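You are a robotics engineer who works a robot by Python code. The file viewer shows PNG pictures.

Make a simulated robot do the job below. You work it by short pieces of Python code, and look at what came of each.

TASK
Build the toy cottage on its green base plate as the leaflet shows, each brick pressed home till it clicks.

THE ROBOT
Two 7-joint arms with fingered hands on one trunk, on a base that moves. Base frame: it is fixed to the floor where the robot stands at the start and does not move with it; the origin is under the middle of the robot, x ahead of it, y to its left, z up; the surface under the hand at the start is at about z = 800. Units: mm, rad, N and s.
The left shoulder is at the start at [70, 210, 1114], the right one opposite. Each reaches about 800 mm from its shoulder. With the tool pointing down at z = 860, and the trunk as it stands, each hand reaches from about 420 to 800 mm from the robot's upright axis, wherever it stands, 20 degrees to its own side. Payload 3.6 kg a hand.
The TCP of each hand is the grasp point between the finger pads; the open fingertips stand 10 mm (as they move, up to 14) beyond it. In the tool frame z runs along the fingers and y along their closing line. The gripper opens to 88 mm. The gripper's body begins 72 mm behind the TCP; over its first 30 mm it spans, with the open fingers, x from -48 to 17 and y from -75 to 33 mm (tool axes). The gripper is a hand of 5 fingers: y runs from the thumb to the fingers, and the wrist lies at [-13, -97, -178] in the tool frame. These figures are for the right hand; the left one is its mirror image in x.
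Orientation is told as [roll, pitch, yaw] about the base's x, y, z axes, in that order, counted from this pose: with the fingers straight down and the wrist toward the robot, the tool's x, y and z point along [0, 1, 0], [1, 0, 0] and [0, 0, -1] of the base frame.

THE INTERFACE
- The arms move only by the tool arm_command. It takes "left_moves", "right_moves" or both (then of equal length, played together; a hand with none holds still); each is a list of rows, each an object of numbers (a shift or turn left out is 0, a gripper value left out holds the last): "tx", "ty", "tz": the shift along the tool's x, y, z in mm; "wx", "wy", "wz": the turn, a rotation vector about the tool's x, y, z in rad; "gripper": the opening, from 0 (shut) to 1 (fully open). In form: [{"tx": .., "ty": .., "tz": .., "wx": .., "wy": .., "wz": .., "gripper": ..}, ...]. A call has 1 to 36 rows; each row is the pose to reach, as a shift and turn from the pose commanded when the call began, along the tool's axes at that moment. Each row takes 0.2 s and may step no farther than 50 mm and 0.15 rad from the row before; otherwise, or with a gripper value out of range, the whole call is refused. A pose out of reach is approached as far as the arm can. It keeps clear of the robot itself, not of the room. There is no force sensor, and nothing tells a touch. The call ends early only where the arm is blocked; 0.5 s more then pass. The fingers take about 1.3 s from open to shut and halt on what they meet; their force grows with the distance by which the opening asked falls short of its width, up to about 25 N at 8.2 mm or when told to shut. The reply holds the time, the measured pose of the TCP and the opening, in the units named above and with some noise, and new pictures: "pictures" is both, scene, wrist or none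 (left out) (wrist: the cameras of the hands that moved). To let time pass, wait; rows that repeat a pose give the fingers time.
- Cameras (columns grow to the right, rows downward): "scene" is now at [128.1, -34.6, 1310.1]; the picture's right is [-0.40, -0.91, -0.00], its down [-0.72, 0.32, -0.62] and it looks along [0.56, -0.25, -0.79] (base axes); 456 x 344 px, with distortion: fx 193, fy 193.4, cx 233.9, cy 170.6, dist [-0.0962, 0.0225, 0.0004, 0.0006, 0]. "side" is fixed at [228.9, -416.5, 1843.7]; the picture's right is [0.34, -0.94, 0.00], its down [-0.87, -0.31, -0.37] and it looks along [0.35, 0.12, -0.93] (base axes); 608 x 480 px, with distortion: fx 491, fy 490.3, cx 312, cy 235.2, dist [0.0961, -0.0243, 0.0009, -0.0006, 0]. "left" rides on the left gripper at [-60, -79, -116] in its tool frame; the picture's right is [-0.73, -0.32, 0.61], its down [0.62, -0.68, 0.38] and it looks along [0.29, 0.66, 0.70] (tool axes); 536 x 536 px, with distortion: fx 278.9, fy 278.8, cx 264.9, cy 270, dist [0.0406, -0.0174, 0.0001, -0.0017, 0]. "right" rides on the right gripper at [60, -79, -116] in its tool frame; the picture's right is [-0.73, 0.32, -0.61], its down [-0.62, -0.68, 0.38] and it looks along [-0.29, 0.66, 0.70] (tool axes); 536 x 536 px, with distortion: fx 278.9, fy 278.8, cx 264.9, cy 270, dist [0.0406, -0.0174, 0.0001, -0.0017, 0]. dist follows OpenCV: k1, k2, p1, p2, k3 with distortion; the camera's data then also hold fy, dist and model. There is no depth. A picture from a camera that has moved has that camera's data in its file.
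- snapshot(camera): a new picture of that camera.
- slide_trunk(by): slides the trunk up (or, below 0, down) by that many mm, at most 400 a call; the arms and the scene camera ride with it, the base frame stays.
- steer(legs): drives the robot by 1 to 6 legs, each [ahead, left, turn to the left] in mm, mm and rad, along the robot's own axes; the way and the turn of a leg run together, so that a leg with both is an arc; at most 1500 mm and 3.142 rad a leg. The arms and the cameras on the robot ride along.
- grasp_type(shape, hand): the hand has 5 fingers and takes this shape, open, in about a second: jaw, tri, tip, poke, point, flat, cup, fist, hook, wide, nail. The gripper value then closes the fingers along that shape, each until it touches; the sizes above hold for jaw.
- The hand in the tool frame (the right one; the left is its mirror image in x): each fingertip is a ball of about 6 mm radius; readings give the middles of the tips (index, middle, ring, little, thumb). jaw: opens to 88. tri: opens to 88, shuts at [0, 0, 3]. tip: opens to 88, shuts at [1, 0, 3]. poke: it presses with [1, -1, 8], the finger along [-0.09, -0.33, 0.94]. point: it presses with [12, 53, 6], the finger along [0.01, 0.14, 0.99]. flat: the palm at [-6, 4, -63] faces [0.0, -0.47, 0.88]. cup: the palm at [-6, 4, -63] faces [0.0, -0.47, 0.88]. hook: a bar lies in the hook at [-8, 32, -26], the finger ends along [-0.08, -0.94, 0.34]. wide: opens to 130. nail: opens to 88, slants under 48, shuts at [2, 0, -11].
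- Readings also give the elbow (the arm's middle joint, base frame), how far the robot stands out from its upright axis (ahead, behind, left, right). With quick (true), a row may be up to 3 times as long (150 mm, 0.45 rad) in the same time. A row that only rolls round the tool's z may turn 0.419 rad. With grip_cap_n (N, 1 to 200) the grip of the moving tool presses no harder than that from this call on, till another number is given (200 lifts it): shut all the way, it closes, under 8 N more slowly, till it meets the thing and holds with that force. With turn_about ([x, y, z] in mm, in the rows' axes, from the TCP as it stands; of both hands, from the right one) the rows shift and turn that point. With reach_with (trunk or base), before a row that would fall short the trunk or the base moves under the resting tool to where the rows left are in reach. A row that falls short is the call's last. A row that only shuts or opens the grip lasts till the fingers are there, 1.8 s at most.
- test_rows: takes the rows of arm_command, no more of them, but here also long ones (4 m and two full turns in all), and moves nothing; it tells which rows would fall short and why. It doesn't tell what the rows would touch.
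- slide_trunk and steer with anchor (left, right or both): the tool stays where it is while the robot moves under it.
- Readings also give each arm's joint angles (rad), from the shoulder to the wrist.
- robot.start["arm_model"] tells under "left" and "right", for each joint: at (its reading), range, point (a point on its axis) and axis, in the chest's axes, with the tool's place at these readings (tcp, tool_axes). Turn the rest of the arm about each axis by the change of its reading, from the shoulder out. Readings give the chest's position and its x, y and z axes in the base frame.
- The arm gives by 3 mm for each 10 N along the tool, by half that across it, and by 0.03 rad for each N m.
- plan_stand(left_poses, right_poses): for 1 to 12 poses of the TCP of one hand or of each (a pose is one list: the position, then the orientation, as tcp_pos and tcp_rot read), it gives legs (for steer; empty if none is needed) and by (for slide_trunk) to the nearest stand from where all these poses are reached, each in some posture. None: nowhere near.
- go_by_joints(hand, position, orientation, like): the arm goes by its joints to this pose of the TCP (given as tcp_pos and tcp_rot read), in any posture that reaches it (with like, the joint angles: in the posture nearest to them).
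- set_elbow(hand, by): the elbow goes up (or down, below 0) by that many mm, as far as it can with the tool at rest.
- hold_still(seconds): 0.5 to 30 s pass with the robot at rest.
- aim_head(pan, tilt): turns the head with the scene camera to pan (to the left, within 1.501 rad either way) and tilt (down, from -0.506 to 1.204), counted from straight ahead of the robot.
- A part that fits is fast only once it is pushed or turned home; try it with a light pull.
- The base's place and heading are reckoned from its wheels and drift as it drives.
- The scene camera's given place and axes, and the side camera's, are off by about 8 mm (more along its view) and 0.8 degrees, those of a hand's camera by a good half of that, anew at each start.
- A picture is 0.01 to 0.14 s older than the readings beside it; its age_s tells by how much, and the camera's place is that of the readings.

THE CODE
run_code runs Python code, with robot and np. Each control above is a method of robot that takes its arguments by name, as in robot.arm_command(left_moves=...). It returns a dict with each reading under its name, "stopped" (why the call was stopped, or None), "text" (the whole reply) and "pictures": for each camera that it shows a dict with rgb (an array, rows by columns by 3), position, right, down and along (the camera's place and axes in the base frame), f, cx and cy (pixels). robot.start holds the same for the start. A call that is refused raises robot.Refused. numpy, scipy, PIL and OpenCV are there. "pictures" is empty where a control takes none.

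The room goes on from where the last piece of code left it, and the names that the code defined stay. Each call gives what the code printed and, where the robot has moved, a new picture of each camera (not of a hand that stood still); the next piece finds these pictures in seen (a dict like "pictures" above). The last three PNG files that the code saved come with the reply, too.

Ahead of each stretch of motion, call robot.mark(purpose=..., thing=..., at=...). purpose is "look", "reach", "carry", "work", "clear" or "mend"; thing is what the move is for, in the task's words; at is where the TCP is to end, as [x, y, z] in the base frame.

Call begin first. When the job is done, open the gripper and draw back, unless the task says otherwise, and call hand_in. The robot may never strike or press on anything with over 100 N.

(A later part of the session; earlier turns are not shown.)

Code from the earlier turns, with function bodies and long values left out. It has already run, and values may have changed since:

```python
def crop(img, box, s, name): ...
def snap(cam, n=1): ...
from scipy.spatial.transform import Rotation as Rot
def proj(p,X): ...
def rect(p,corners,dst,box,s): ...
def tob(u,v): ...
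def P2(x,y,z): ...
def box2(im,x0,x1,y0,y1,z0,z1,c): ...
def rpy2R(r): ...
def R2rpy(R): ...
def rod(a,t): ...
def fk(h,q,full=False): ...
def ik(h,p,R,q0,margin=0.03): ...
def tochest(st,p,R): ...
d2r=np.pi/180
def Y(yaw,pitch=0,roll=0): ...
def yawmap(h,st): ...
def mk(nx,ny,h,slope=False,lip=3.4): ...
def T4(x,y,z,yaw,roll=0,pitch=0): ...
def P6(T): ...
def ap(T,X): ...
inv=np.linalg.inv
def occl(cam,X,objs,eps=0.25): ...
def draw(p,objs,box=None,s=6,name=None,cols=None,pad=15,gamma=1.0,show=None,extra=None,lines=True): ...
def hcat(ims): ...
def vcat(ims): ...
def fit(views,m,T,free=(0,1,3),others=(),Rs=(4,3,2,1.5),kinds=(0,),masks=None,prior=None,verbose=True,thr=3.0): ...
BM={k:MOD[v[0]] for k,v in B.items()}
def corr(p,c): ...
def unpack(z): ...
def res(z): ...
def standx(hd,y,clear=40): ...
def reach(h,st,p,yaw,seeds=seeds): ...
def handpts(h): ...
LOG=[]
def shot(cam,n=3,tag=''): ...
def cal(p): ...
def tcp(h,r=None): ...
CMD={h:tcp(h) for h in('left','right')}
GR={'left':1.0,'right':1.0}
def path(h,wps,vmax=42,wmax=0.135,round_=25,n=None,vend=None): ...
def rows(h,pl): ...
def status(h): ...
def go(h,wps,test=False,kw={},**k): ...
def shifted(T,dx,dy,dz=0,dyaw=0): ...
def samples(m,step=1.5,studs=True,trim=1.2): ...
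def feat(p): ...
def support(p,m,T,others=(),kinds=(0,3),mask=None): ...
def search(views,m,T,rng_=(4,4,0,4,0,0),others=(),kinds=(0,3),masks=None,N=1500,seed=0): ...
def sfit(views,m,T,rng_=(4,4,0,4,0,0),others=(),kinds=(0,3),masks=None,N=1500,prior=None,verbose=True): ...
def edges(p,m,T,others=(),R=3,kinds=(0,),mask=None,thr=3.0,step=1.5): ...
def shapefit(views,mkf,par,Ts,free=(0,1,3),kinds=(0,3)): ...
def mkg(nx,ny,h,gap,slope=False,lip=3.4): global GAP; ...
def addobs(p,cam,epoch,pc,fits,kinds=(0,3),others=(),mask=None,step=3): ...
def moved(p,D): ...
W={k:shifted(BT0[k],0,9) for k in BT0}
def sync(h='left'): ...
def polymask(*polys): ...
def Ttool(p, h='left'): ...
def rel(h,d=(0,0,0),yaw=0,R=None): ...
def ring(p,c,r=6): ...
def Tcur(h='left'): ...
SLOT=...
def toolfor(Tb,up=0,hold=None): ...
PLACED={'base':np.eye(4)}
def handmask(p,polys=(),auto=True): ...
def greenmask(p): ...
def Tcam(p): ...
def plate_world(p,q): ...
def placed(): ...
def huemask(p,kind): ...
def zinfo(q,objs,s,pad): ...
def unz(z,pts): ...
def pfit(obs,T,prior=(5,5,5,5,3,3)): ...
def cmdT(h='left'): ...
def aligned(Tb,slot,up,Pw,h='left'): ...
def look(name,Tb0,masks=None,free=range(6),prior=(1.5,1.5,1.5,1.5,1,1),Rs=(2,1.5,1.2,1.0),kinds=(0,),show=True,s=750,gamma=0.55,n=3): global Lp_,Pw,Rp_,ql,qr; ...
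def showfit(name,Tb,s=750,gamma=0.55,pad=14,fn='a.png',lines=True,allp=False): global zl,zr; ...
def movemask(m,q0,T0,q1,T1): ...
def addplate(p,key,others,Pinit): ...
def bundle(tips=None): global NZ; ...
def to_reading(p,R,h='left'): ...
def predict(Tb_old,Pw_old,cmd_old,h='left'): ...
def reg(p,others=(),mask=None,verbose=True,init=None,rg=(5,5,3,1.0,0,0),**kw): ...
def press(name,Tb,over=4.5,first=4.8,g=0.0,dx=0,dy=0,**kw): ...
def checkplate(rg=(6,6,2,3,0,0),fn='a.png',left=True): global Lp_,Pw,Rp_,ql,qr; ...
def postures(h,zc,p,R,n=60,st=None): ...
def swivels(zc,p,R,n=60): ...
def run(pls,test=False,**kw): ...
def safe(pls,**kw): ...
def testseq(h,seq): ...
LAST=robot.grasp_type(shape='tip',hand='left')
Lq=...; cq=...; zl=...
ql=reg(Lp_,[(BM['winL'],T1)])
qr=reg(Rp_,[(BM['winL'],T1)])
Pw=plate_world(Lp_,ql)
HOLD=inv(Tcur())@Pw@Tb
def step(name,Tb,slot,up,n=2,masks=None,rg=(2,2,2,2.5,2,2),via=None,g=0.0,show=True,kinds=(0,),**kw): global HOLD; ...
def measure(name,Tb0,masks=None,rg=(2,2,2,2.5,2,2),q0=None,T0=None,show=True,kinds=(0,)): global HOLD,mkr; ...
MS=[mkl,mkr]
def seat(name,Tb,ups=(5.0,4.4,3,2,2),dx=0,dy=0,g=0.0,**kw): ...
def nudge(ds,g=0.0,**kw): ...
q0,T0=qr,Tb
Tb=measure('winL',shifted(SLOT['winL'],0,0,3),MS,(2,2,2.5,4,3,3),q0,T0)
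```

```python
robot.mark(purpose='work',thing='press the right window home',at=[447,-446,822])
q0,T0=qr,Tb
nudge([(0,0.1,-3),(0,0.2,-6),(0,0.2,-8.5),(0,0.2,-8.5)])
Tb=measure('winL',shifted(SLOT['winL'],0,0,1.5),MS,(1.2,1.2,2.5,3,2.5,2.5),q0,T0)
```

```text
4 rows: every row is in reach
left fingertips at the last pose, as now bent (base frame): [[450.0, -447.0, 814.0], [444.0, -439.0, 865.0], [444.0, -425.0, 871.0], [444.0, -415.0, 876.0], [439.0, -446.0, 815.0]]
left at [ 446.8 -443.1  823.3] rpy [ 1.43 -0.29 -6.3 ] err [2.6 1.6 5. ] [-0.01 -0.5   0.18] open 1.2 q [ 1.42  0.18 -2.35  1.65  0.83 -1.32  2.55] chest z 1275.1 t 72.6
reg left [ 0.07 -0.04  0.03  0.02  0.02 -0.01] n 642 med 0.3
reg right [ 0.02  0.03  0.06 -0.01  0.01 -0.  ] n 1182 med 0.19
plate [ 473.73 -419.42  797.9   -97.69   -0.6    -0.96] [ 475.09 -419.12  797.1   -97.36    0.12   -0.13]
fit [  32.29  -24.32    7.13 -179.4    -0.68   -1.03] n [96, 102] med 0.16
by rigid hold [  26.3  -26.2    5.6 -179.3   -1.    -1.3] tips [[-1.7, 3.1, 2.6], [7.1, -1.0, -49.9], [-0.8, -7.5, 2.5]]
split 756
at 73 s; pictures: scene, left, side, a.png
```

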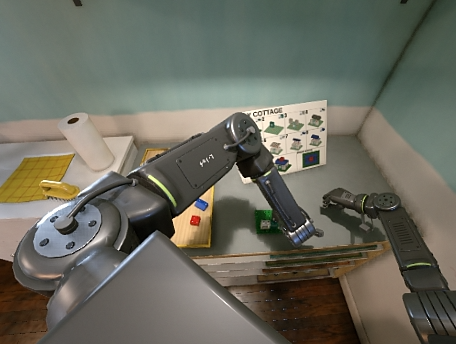

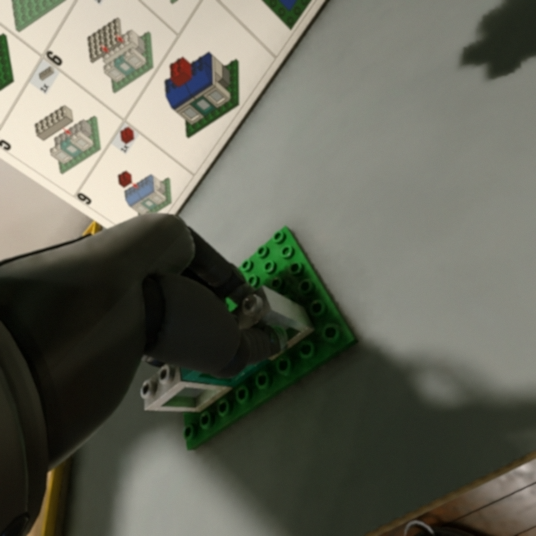

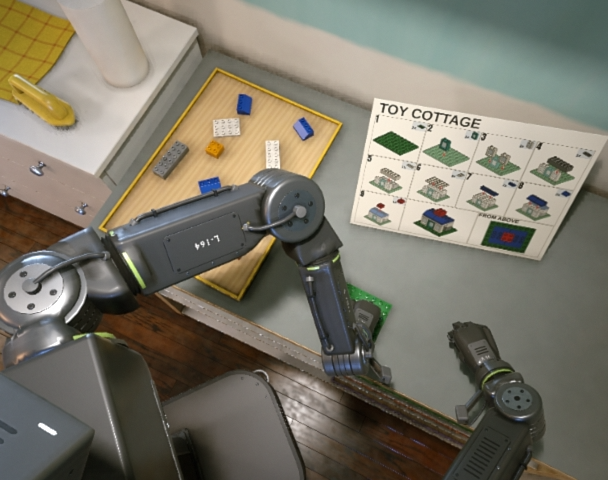

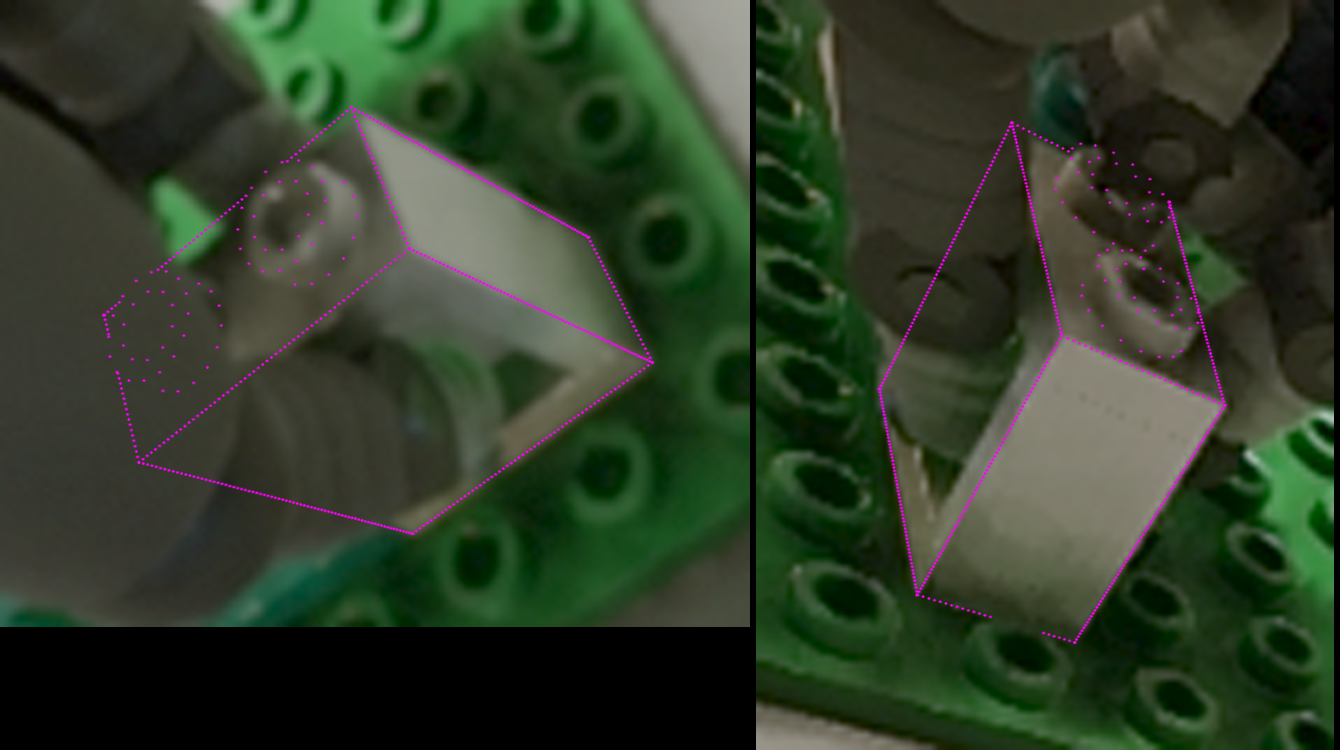

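```python
q0,T0=qr,Tb
nudge([(0,0,-3),(0,0,-3),(0,0,2),(0,0,6.5),(0,0,6.5)])
Tb=measure('winL',shifted(SLOT['winL'],0,0,1.0),MS,(1.2,1.2,2.0,3,2.5,2.5),q0,T0)
print('right only'); fit([qr],BM['winL'],SLOT['winL'],free=(2,),others=placed(),Rs=(2,1.5,1.2),masks=[MS[1]]);
```

```text
5 rows: every row is in reach
left fingertips at the last pose, as now bent (base frame): [[449.0, -447.0, 820.0], [445.0, -439.0, 873.0], [444.0, -425.0, 878.0], [444.0, -415.0, 882.0], [439.0, -445.0, 821.0]]
left at [ 447.5 -446.1  823.5] rpy [ 1.49 -0.17 -6.42] err [ 3.2 -1.5 -1.3] [ 0.06 -0.39  0.07] open 1.0 q [ 1.38  0.21 -2.3   1.64  0.79 -1.35  2.51] chest z 1276.9 t 73.8
reg left [ 0.06 -0.02  0.02  0.01  0.02 -0.01] n 627 med 0.31
reg right [ 0.02 -0.01 -0.01  0.    0.    0.  ] n 1170 med 0.2
plate [ 471.73 -419.38  798.74  -97.57   -0.63   -0.9 ] [ 472.81 -419.95  796.65  -97.18    0.16    0.  ]
fit [  32.33  -24.33    7.17 -179.34   -0.85   -1.05] n [96, 95] med 0.13
by rigid hold [  34.9  -21.4    6.5 -179.6   -0.6   -1. ] tips [[-1.7, 3.1, 2.6], [7.9, -2.0, -49.6], [-0.4, -7.7, 2.0]]
split 756
right only
fit [ 32.   -24.     6.24 180.     0.     0.  ] n [77] med 0.22
at 74 s; pictures: scene, side, a.png
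```

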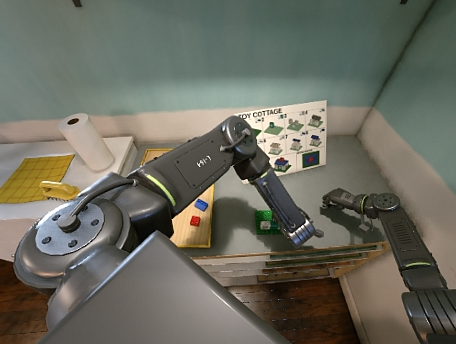

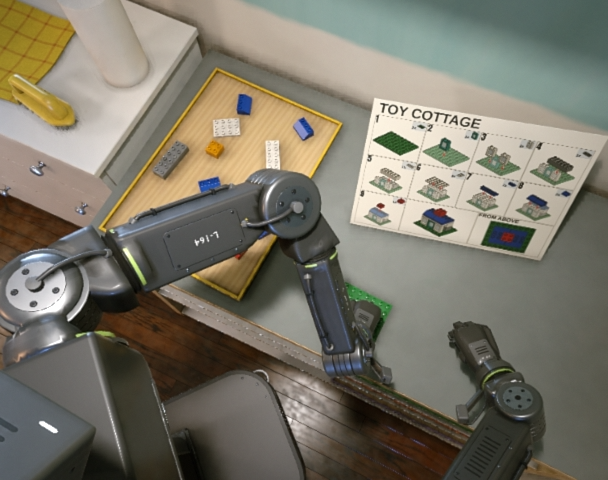

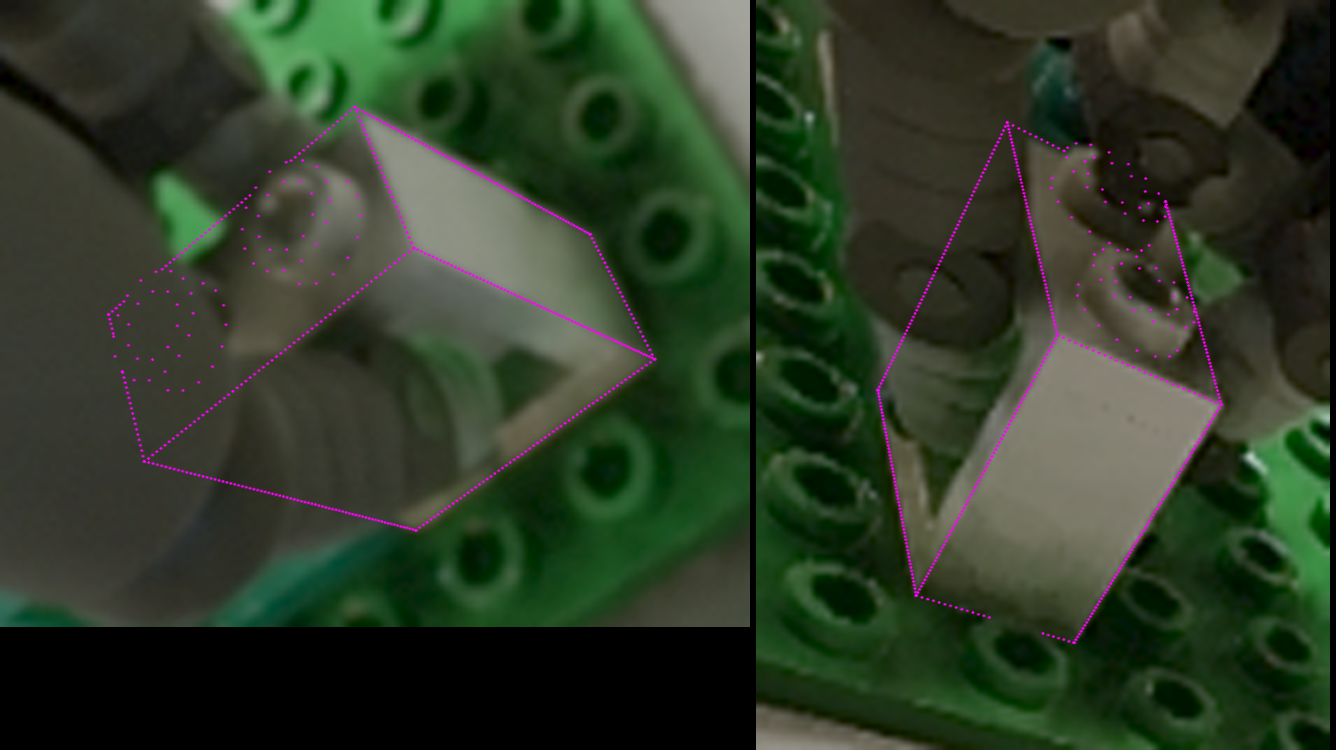

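```python
robot.mark(purpose='clear',thing='right window',at=[450,-446,875])
PLACED['winL']=SLOT['winL']
nudge([(0,0,0.5)],g=14/88); print(LAST['left_fingertips'])
Rp_=shot('right'); qr=reg(Rp_,rg=(8,8,2,4,0,0)); x=P6(plate_world(Rp_,qr)); print(x.round(2))
if np.hypot(x[0]-473,x[1]+420)<3.5:
    nudge([(0,0,0)],g=38/88); print(LAST['left_fingertips'])
    checkplate(rg=(8,8,2,4,0,0))
else: draw(qr,placed(),s=900,gamma=0.6,pad=12,name='a.png')
```

```text
1 rows: every row is in reach
left fingertips at the last pose, as now bent (base frame): [[449.0, -447.0, 821.0], [444.0, -438.0, 872.0], [444.0, -425.0, 878.0], [444.0, -415.0, 883.0], [438.0, -444.0, 822.0]]
left at [ 446.3 -444.9  826.3] rpy [ 1.49 -0.17 -6.42] err [ 2.  -0.3  1. ] [ 0.06 -0.39  0.07] open 15.8 q [ 1.39  0.21 -2.29  1.65  0.79 -1.36  2.51] chest z 1277.8 t 75.5
[[-0.1, 12.5, 3.1], [8.0, -4.1, -43.0], [21.2, -5.1, -48.3], [30.1, -6.9, -52.9], [0.0, -13.9, 2.7]]
reg right [ 0.01  0.    0.   -0.    0.    0.  ] n 1283 med 0.2
[ 472.64 -418.71  795.08  -97.51    0.07    0.01]
1 rows: every row is in reach
left fingertips at the last pose, as now bent (base frame): [[458.0, -446.0, 821.0], [443.0, -437.0, 867.0], [442.0, -424.0, 872.0], [442.0, -415.0, 877.0], [432.0, -443.0, 822.0]]
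left at [ 444.5 -446.   828.6] rpy [ 1.6  -0.4  -6.42] err [ 0.2 -1.4  3.3] [ 0.15 -0.63  0.07] open 38.8 q [ 1.39  0.21 -2.29  1.65  0.8  -1.36  2.51] chest z 1277.5 t 76.7
[[-0.3, 25.9, 3.1], [8.3, -2.8, -40.1], [21.3, -6.4, -45.9], [30.1, -6.9, -51.6], [-0.4, -25.9, 1.7]]
reg right [-0.03 -0.04 -0.03  0.01 -0.01  0.  ] n 1173 med 0.25
plate (right) [ 472.11 -419.29  795.76  -97.15   -0.39    0.12]
reg left [ 0.06  0.02  0.01 -0.01  0.02 -0.01] n 606 med 0.33
plate (left) [ 473.2  -417.26  796.93  -97.05   -0.98   -0.28]
at 77 s; pictures: scene, left, side, a.png
```

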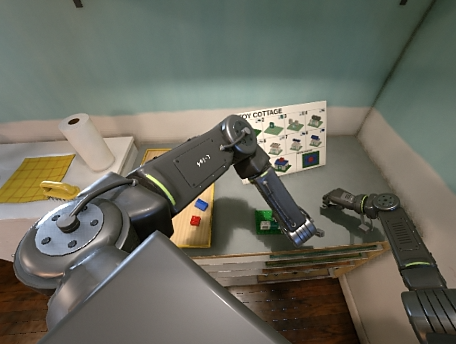

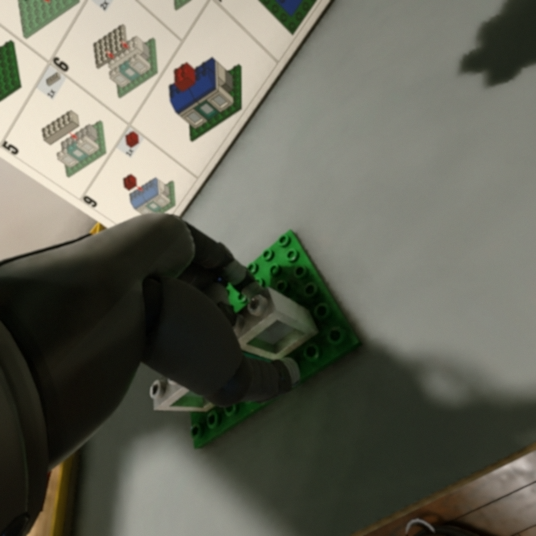

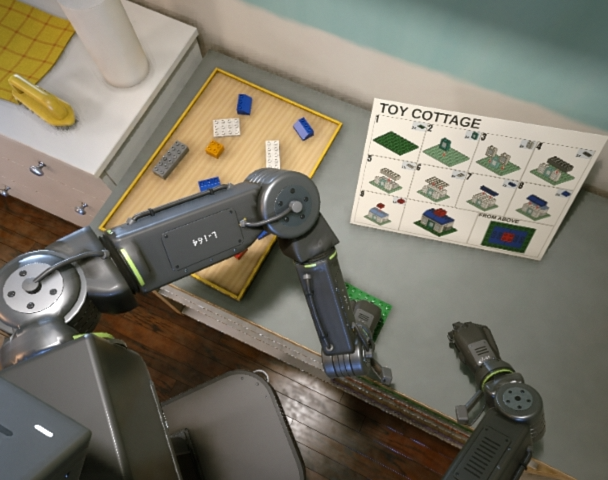

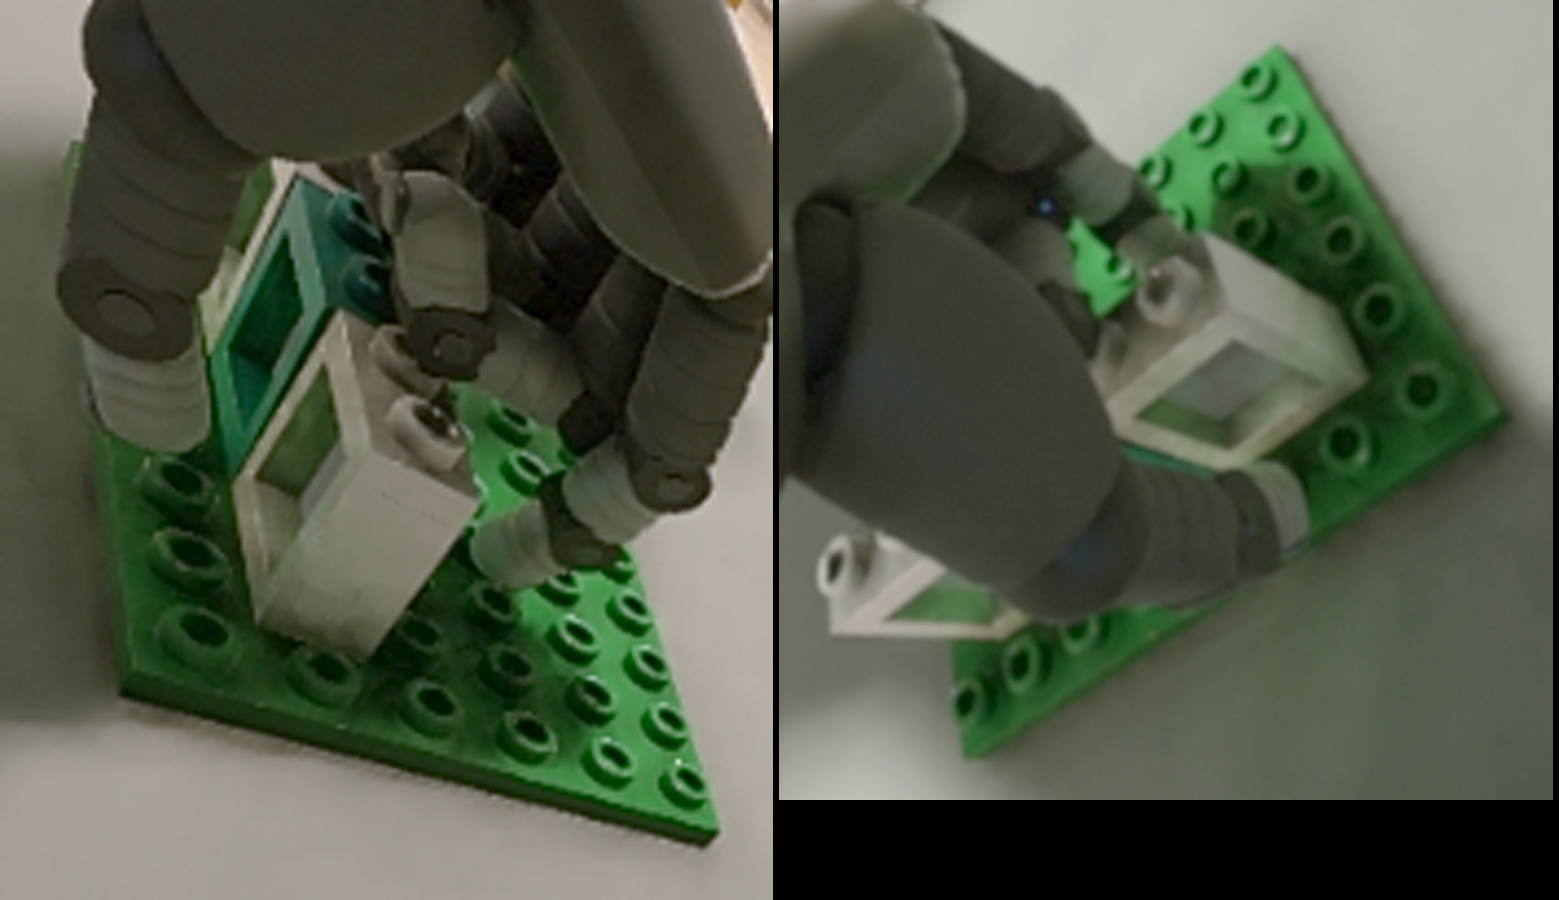

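```python
Ms=np.array([np.r_[(M:=inv(Ttool(p))@Tcam(cal(p)))[:3,3],Rot.from_matrix(M[:3,:3]).as_rotvec()/d2r] for p in LOG if p['cam']=='left'])
print(np.median(Ms,0).round(2),'\n',(Ms-np.median(Ms,0))[:,:3].round(1).tolist())
MNT=np.eye(4); MNT[:3,3]=np.median(Ms,0)[:3]; MNT[:3,:3]=Rot.from_rotvec(np.median(Ms,0)[3:]*d2r).as_matrix()
def Ttool_(p): return Tcam(cal(p))@inv(MNT)
sync(); p0,R0_=CMD['left']
if safe({'left':path('left',[(p0+[0,0,42],R0_),((500,-380,885),Y(-30))])}):
    robot.mark(purpose='reach',thing='grey 2x6 brick (step 4)',at=[663,109,815])
    LAST=robot.grasp_type(shape='wide',hand='left'); GR['left']=1.0; sync(); print(LAST['left_fingertips'],LAST['left_opening'])
    checkplate(left=False)
    for k in('door','winR','winL'):
        fit([qr],BM[k],PLACED[k],free=(2,),others=[(BM[j],T) for j,T in PLACED.items() if j!=k],Rs=(1.5,1.2))
    wps=[((610,-160,890),Y(-30)),((660,70,880),Y(-13)),((663,109,858),Y(-11),114/130)]
    go('left',wps,test=True)
```

```text
[ -60.61  -77.94 -115.66  -38.99  -45.95 -136.52] 
 [[0.2, 1.6, 0.4], [1.5, -0.5, 0.0], [-0.2, 0.1, 0.6], [-0.7, 1.0, 0.2], [-0.7, 1.0, 0.2], [-1.2, -0.1, 0.7], [0.5, 1.4, 0.1], [-1.4, -0.2, -0.9], [-1.7, 0.2, -0.9], [-1.9, -1.2, 0.3], [0.3, 1.1, -1.4], [0.7, -0.3, 0.0], [-0.4, -0.7, -0.2], [0.6, -0.5, -0.0], [0.6, 0.4, -0.8], [1.7, -0.4, -0.1], [1.7, -0.3, 1.2], [0.1, 0.0, -1.3], [-0.6, -0.8, -0.2], [0.7, -0.1, -0.2], [0.7, -0.1, -0.2], [-0.4, 0.2, -0.7], [-1.4, 0.8, -1.1], [1.9, 0.5, 0.5], [-0.6, -0.1, 0.4], [-0.2, 1.0, 0.1], [1.3, 0.1, -0.4], [-0.0, 1.2, 0.3], [0.0, -1.1, -0.1], [1.8, -1.6, 0.6], [-3.3, 0.9, 0.2], [-1.2, -2.0, -1.1], [0.8, 1.6, 0.3]]
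6 rows: every row is in reach
left fingertips at the last pose, as now bent (base frame): [[523.0, -391.0, 877.0], [503.0, -370.0, 920.0], [507.0, -357.0, 926.0], [511.0, -349.0, 932.0], [479.0, -365.0, 878.0]]
left at [ 501.3 -377.2  880. ] rpy [ -0.11   0.46 -29.97] err [ 1.3  2.8 -5. ] [0.13 0.45 0.03] open 39.2 q [ 1.59  0.64 -2.4   2.03  0.44 -1.13  2.21] chest z 1278.5 t 78.5
[[-4.3, 68.8, -10.7], [8.5, 66.2, -7.8], [23.0, 62.0, -9.0], [39.4, 57.0, -23.4], [0.3, -69.9, -11.1]] 127.2
reg right [-0.  0.  0. -0. -0. -0.] n 1878 med 0.24
plate (right) [ 472.06 -419.49  795.88  -97.47   -0.04   -0.09]
fit [  0.   -24.     6.74   0.     0.     0.  ] n [116] med 0.28
fit [-32.   -24.     6.56 180.     0.     0.  ] n [116] med 0.24
fit [ 32.   -24.     6.84 180.     0.     0.  ] n [126] med 0.38
14 rows: every row is in reach
left fingertips at the last pose, as now bent (base frame): [[731.0, 89.0, 868.0], [731.0, 104.0, 865.0], [729.0, 118.0, 866.0], [727.0, 135.0, 881.0], [596.0, 122.0, 868.0]]
at 79 s; pictures: scene, left, side, a.png
```

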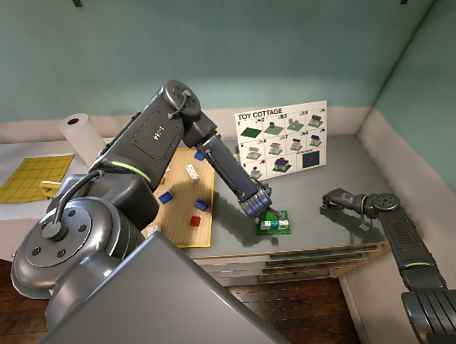

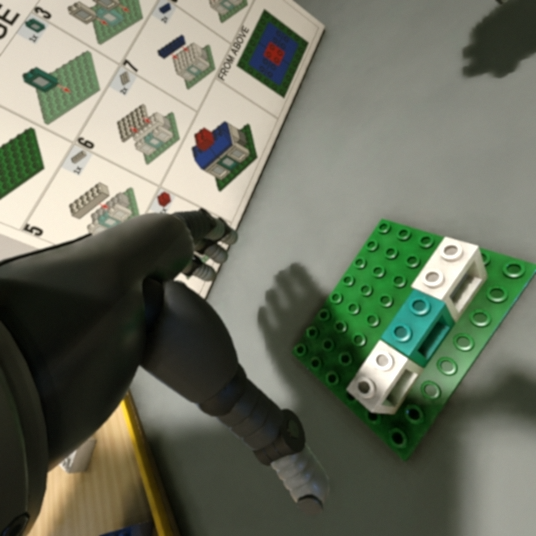

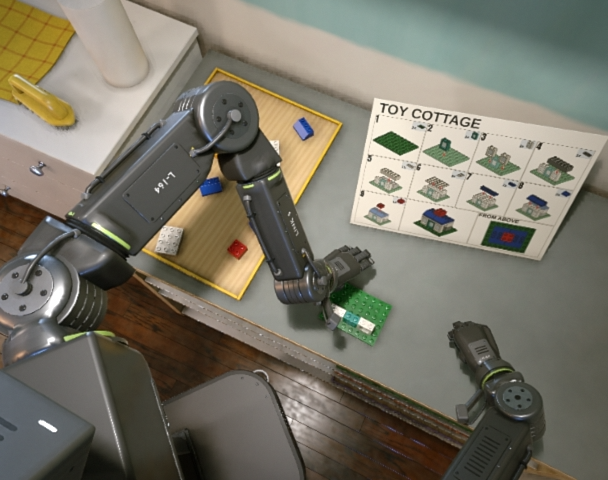

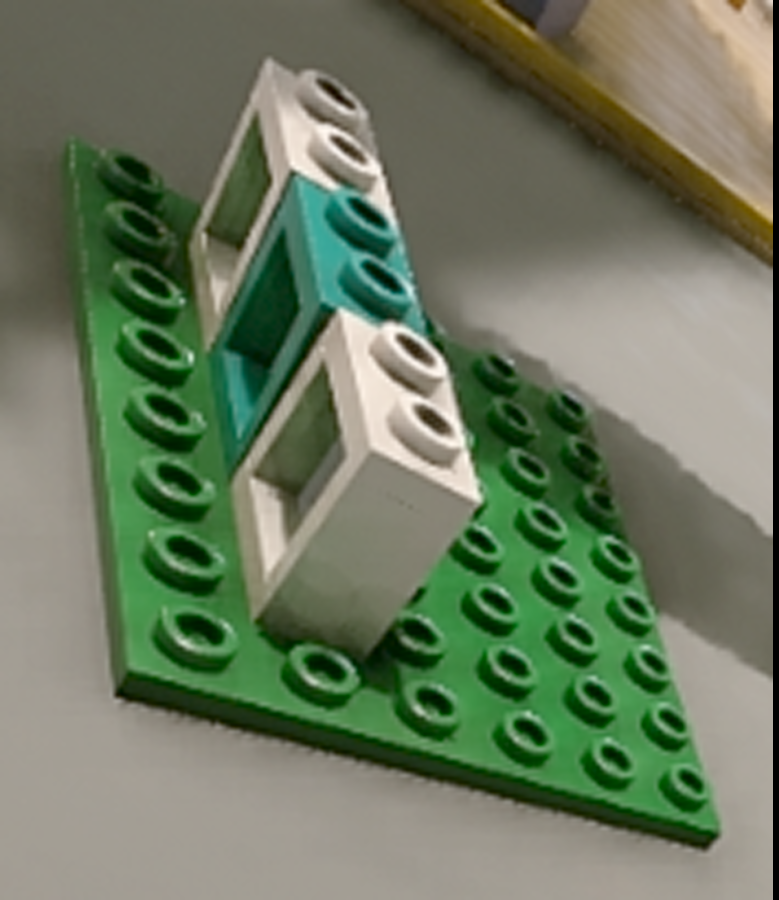

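```python
def hoverfit(name,rg=(6,6,0,4,0,0),mask=None,pad=40,others=()):
    global Lq,cq,zl
    Lq=shot('left',tag=name+' hover'); cq=cal(Lq)
    T=sfit([cq],BM[name],W[name],rg,masks=[mask],N=2500,others=others); print('expected',P6(W[name]).round(1))
    a=Ttool_(Lq); draw(cq,[(BM[name],T)],s=1000,name='a.png',extra=proj(cq,ap(a,LAST['left_fingertips'])),gamma=0.8,pad=pad); zl=draw.last
    return T
go('left',wps); print(LAST['left_fingertips'])
Tw=hoverfit('grey')
```

```text
left at [663.4 106.6 857.2] rpy [ -0.11  -0.34 -11.  ] err [ 0.4 -2.4 -0.8] [-0.18 -0.32 -0.  ] open 115.4 q [ 1.49  1.92 -2.41  1.59  0.13 -0.15  1.66] chest z 1281.2 t 83.0
[[-5.9, 61.5, -5.8], [9.1, 62.6, -5.3], [23.5, 63.5, -8.1], [37.0, 59.9, -26.2], [0.7, -63.4, -6.0]]
fit [663.84 107.8  801.55 -11.3    0.     0.  ] n [393] med 0.31
expected [662.5 108.5 801.5 -11.2   0.    0. ]
at 83 s; pictures: scene, left, side, a.png
```

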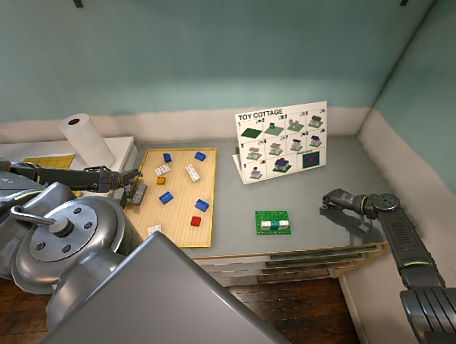

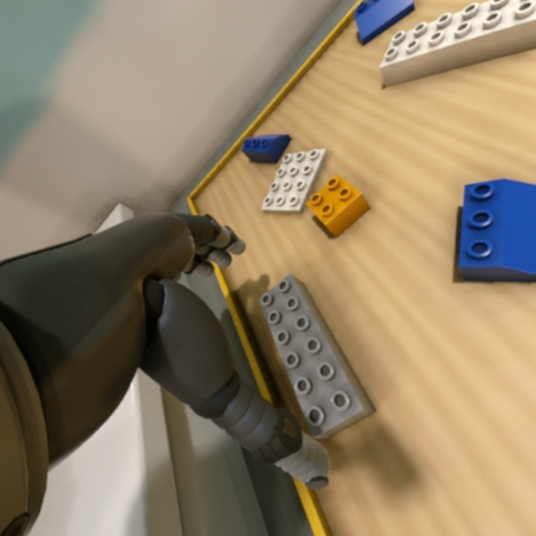

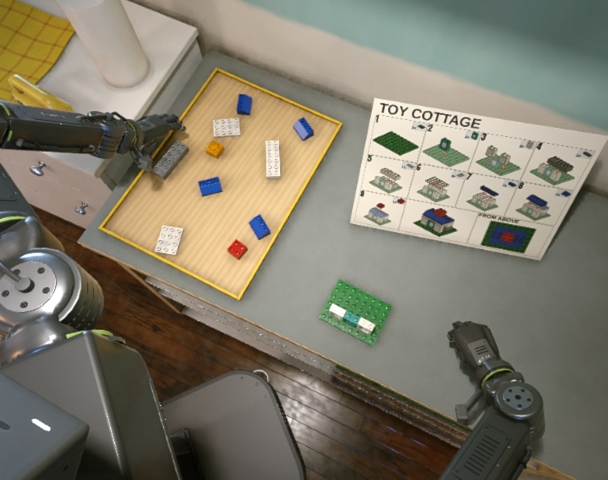

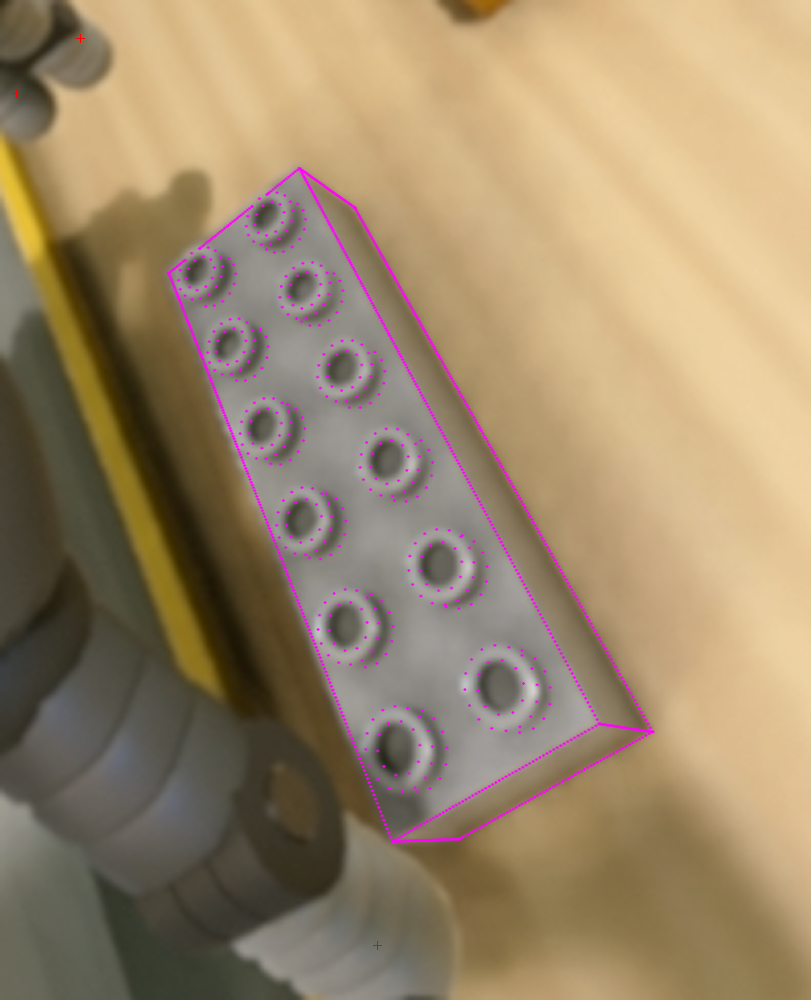

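```python
def to_cam(p,R,pic):
    """command that should bring the tool, as this picture's camera places it, to (p,R)"""
    a=Ttool_(pic); return CMD['left'][0]+(np.array(p,float)-a[:3,3]),R@a[:3,:3].T@CMD['left'][1]
def closedfit(name,Tw,rg=(5,5,2,4,3,3),mask=None,kinds=(0,3),pad=30):
    global Lq,cq,zl,HOLD,HOLDC
    Lq=shot('left',tag=name+' closed'); cq=cal(Lq)
    T=sfit([cq],BM[name],Tw,rg,masks=[mask],N=4000,kinds=kinds,prior=(3,3,1,3,2,2)); a=Ttool_(Lq)
    HOLD=inv(a)@T; HOLDC=inv(Tcam(cq))@T
    print('tips in brick frame',ap(inv(HOLD),LAST['left_fingertips']).round(1).tolist())
    draw(cq,[(BM[name],T)],s=1000,name='a.png',extra=proj(cq,ap(a,LAST['left_fingertips'])),gamma=0.7,pad=pad); zl=draw.last
    return T
def dark(p,thr=0.0):
    return None
Rg=Y(P6(Tw)[3]); pg=Tw[:3,3]+[0,0,11.5]+Rg@np.array([0.5,0,0])
p1,R1=to_cam(pg,Rg,Lq)
if safe({'left':path('left',[(p1,R1,112/130)],n=3)+[(p1,R1,76/130)]},grip_cap_n=20):
    print(LAST['left_fingertips'])
    T1=closedfit('grey',Tw)
```

```text
4 rows: every row is in reach
left fingertips at the last pose, as now bent (base frame): [[723.0, 92.0, 819.0], [727.0, 105.0, 818.0], [730.0, 119.0, 821.0], [729.0, 133.0, 839.0], [601.0, 121.0, 819.0]]
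left at [662.9 110.2 814.5] rpy [  0.    -0.4  -11.52] err [ 0.9 -0.4  0.2] [-0.17 -0.59 -0.25] open 93.4 q [ 2.27  2.34 -2.56  1.45  1.04 -0.47  0.1 ] chest z 1279.9 t 86.1
[[-4.7, 54.7, -0.2], [8.8, 50.6, 2.1], [23.2, 43.9, -0.1], [35.6, 44.3, -14.1], [0.1, -54.4, -1.7]]
fit [663.39 106.68 802.98 -10.98   0.35   0.58] n [325] med 0.21
tips in brick frame [[55.1, -2.4, 12.0], [51.1, 11.1, 9.5], [44.5, 25.6, 11.5], [44.7, 38.1, 25.5], [-54.0, 3.2, 11.6]]
at 86 s; pictures: scene, left, side, a.png
```

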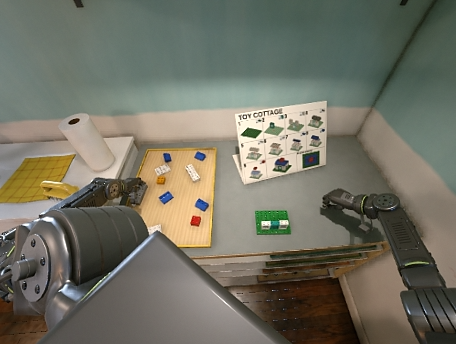

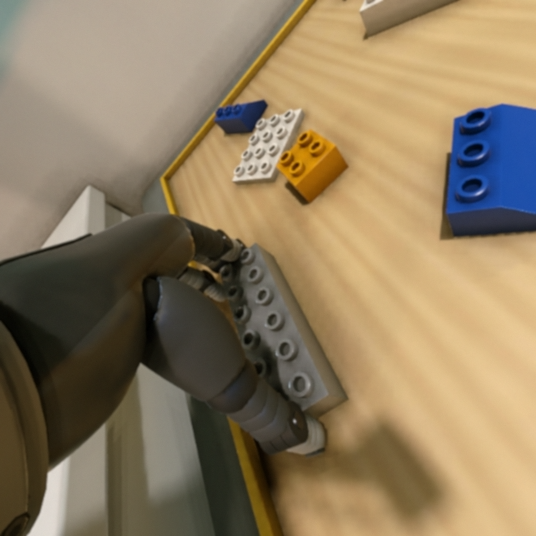

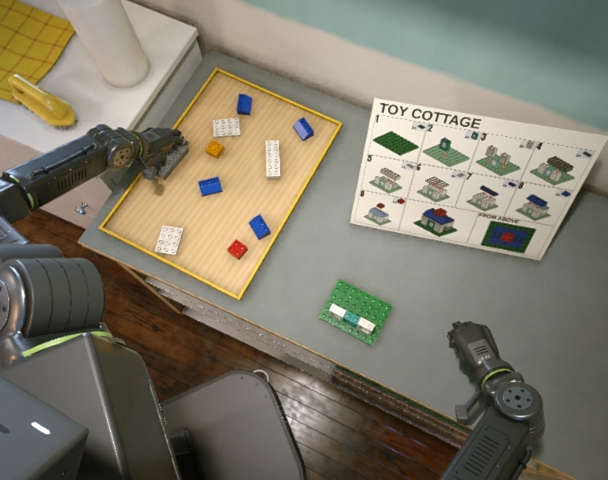

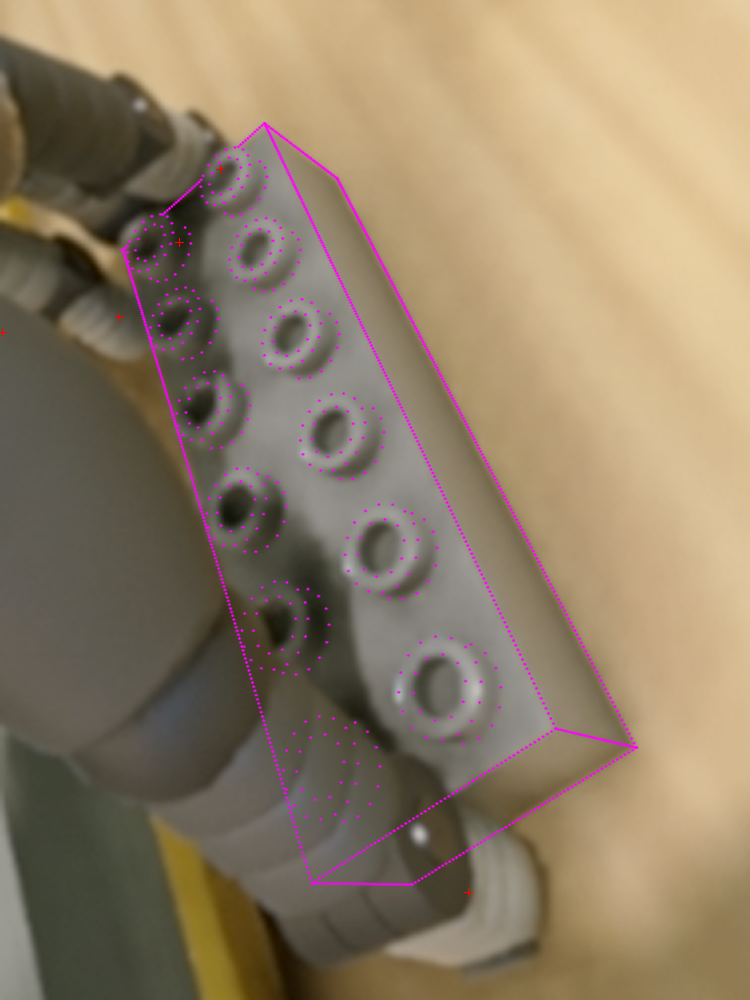

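```python
def carry(name,slot,up,vias,lift=50,high=52,what='',**kw):
    sync(); p0,R0_=CMD['left']
    pt_,Rt=toolfor(W['base']@slot,up); print(pt_.round(1),(R2rpy(Rt)/d2r).round(1))
    robot.mark(purpose='carry',thing=what,at=[float(v) for v in pt_-[0,0,up]])
    wps=[(p0+[0,0,lift],R0_)]+vias+[(pt_+[0,0,high-up],Rt),(pt_,Rt)]
    return safe({'left':path('left',wps)},**kw)
def first(name,masks=None,rg=(2,2,2,2.5,2,2),kinds=(0,3)):
    global HOLD,HOLDC
    Tb0=inv(W['base'])@Tcur()@HOLD; look(name,Tb0)
    Tb0=Tcam(ql)@HOLDC; print('rigid',P6(Tb0).round(2))
    return finish(name,Tb0,masks,rg,kinds)
def finish(name,Tb0,masks,rg,kinds,show=True):
    global HOLD,HOLDC
    x=P6(Pw); xr=P6(plate_world(Rp_,qr)); W['base']=T4((x[0]+xr[0])/2,(x[1]+xr[1])/2,796.3,xr[3])
    Tb=sfit([ql,qr],BM[name],Tb0,rg,others=placed(),kinds=kinds,masks=masks,prior=(1,1,1,1,1,1),N=3000)
    print('tips',np.array(LAST['left_fingertips'])[[0,1,4]].tolist(),'reg tilt',P6(Pw)[4:].round(2))
    HOLDC=inv(Tcam(ql))@Tb; HOLD=MNT@HOLDC
    if show: showfit(name,Tb,gamma=0.6,pad=18)
    return Tb
mkl=polymask(unz(zl,[(0,0),(215,100),(200,185),(125,245),(140,340),(215,560),(330,730),(440,780),(545,860),(545,970),(280,1000),(0,1000)]))
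if carry('grey',SLOT['grey'],12,[((640,-140,880),Y(-50))],lift=58,high=60,what='grey brick to the two back rows of the cottage'):
    Tb=first('grey',[mkl,None])
```

```text
[ 490.6 -421.6  825.5] [ -0.4  -0.9 -97.9]
18 rows: left hand would fall short: row 7, 8, 9, 10, 11, 12, 13, 14, 15, 16, 17, 18 (row 7: joint 2, 3 at its end (1 is at the shoulder); short by 10.0 mm and 0.017 rad; another posture of the arm reaches the last pose; with reach_with the robot looks for a place from which the rows are in reach)
left fingertips at the last pose, as now bent (base frame): [[480.0, -477.0, 827.0], [495.0, -475.0, 825.0], [509.0, -470.0, 826.0], [522.0, -472.0, 840.0], [500.0, -370.0, 826.0]]
at 86 s; pictures: scene, side
```

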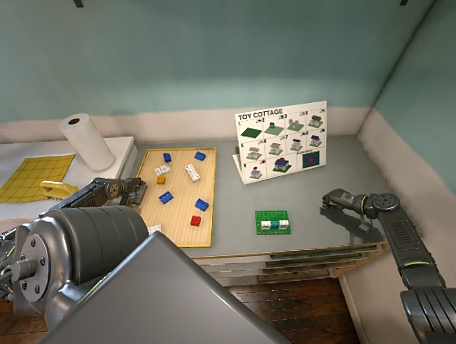

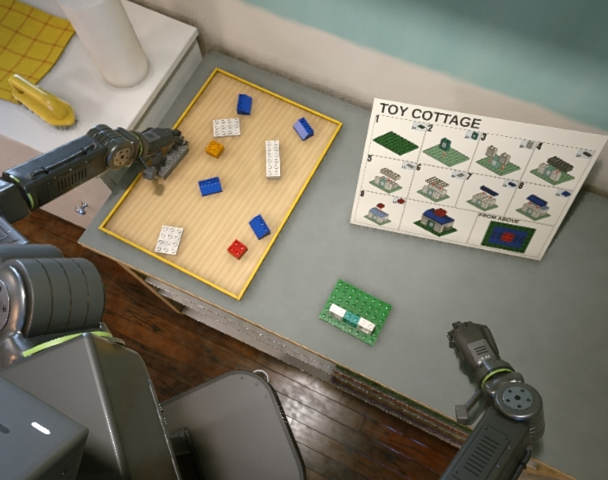

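```python
pt_,Rt=toolfor(W['base']@SLOT['grey'],12); p0,R0_=CMD['left']
def tryroutes(cands,**k):
    for i,wps in enumerate(cands):
        pl=path('left',wps,**k)
        if len(pl)>36: print(i,'too long'); continue
        r=robot.test_rows(left_moves=rows('left',pl)); print(i,len(pl),r['text'].split('\n')[0][:230])
endw=[(pt_+[0,0,48],Rt),(pt_,Rt)]
C=[[(p0+[0,0,h],R0_)]+v+endw for h,v in [
 (58,[((580,-60,890),Y(-50)),((520,-260,885),Y(-85))]),
 (58,[((620,60,885),Y(-50)),((560,-160,885),Y(-85))]),
 (90,[((600,-100,930),Y(-45))]),
 (58,[((680,-60,880),Y(-15)),((600,-260,885),Y(-50))]),
 (58,[((560,60,885),Y(-20)),((530,-160,885),Y(-55))]),
 (58,[((690,-100,880),Y(10)),((600,-280,885),Y(-45))])]]
tryroutes(C)
```

```text
0 18 every row is in reach
1 21 every row is in reach
2 18 every row is in reach
3 20 left hand would fall short: row 7, 8, 9, 10, 11, 12, 13, 14, 15, 16, 17, 18, 19, 20 (row 7: joint 2, 3 at its end (1 is at the shoulder); short by 42.0 mm and 0.087 rad; another posture of the arm reaches the last pose; with reach
4 19 every row is in reach
5 23 left hand would fall short: row 6, 7, 8, 9, 10, 11, 12, 13, 14, 15, 16, 17, 18, 19, 20, 21, 22, 23 (row 6: joint 2, 3 at its end (1 is at the shoulder); short by 41.0 mm and 0.07 rad; another posture of the arm reaches the last po
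at 86 s; pictures: scene, side
```

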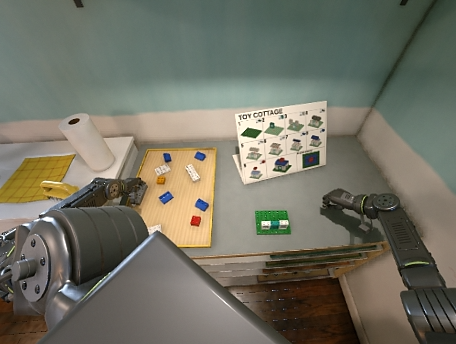

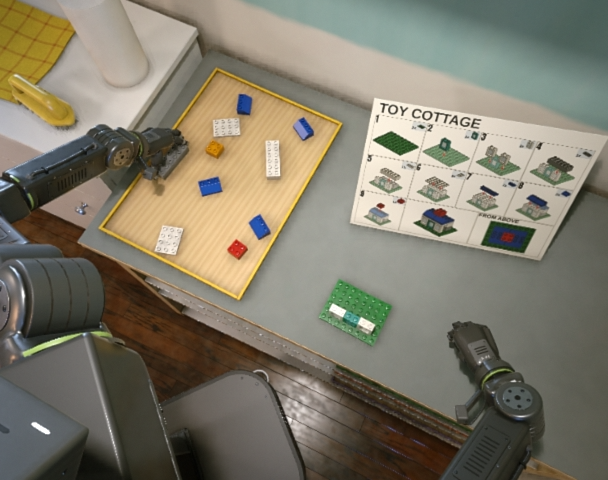

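```python
if safe({'left':path('left',C[0])}):
    Tb=first('grey',[mkl,None])
```

```text
18 rows: every row is in reach
left fingertips at the last pose, as now bent (base frame): [[480.0, -477.0, 827.0], [495.0, -475.0, 825.0], [509.0, -470.0, 826.0], [522.0, -472.0, 840.0], [500.0, -370.0, 826.0]]
left at [ 493.3 -423.2  826. ] rpy [ -0.8   -0.86 -97.69] err [ 2.7 -1.6  0.5] [0.15 0.43 0.2 ] open 78.6 q [ 1.33  0.74 -2.16  1.62  0.94 -0.19  0.44] chest z 1277.5 t 90.4
reg left [-0.03 -0.02  0.03  0.01 -0.01 -0.  ] n 814 med 0.37
reg right [ 0.04 -0.02  0.01  0.01  0.01  0.  ] n 1273 med 0.22
plate [ 473.62 -419.65  796.91  -97.39    0.16   -0.39] [ 473.28 -419.44  797.    -97.59    0.17    0.06]
rigid [ 0.04 17.12 18.01  0.1  -0.55  0.4 ]
fit [ 0.21 16.47 18.66 -1.49 -0.92  0.75] n [157, 205] med 0.4
tips [[-3.6, 40.1, 5.2], [8.9, 43.9, 4.9], [0.0, -45.5, 3.3]] reg tilt [ 0.16 -0.39]
split 533
at 90 s; pictures: scene, left, side, a.png
```

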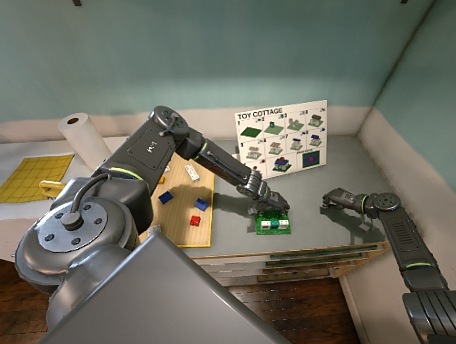

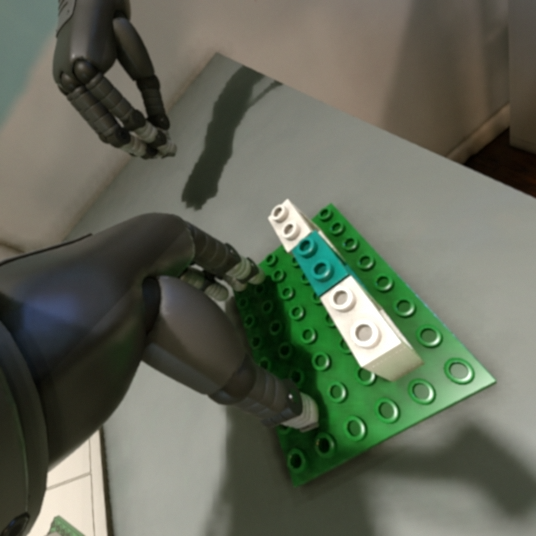

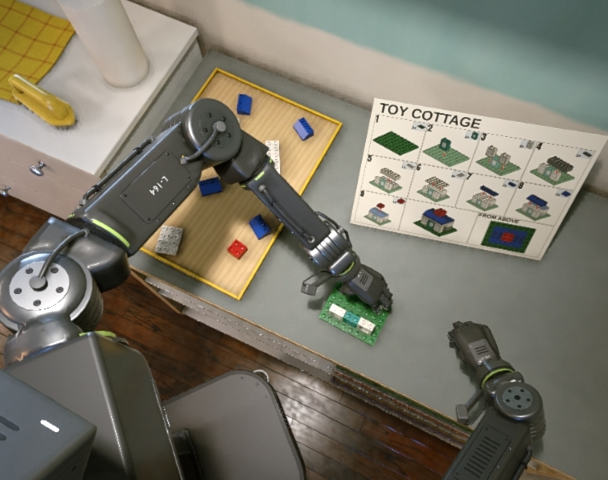

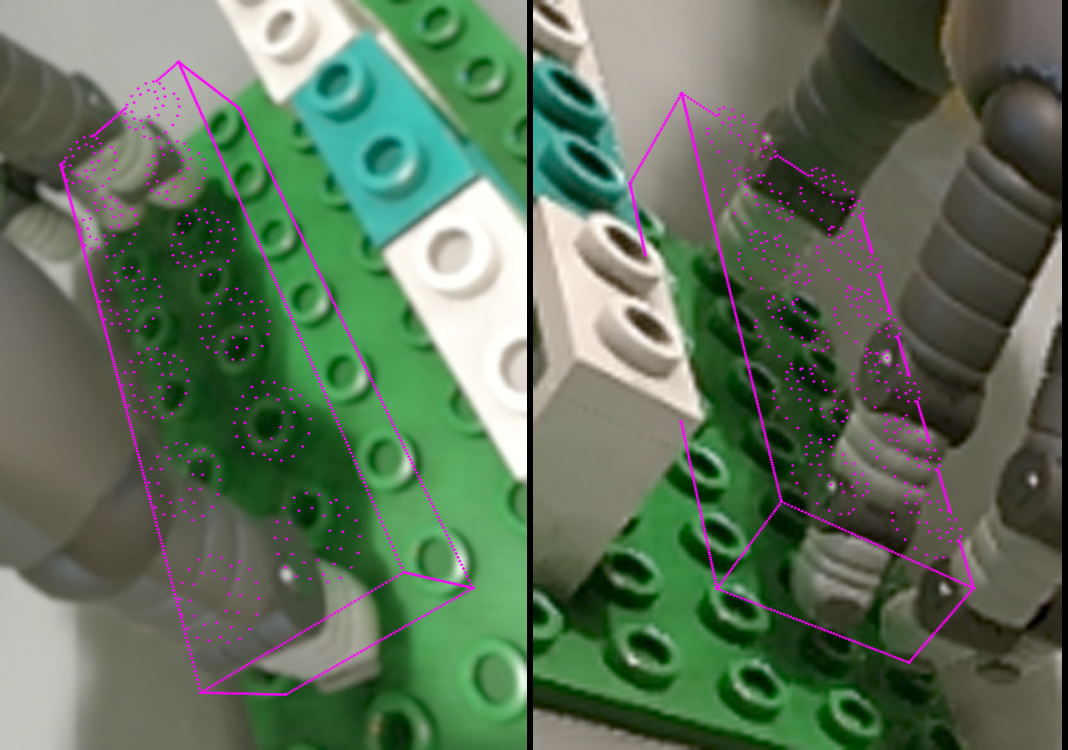

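```python
Sq=shot('side'); Cq=snap('scene',4); Rq=shot('right')
crop(Sq['rgb'],(70,50,370,340),4,'a.png'); crop(Cq['rgb'],(110,120,330,270),6,'b.png'); crop(Rq['rgb'],(0,0,330,240),4,'c.png')
```

```text
at 90 s; pictures: a.png, b.png, c.png
```

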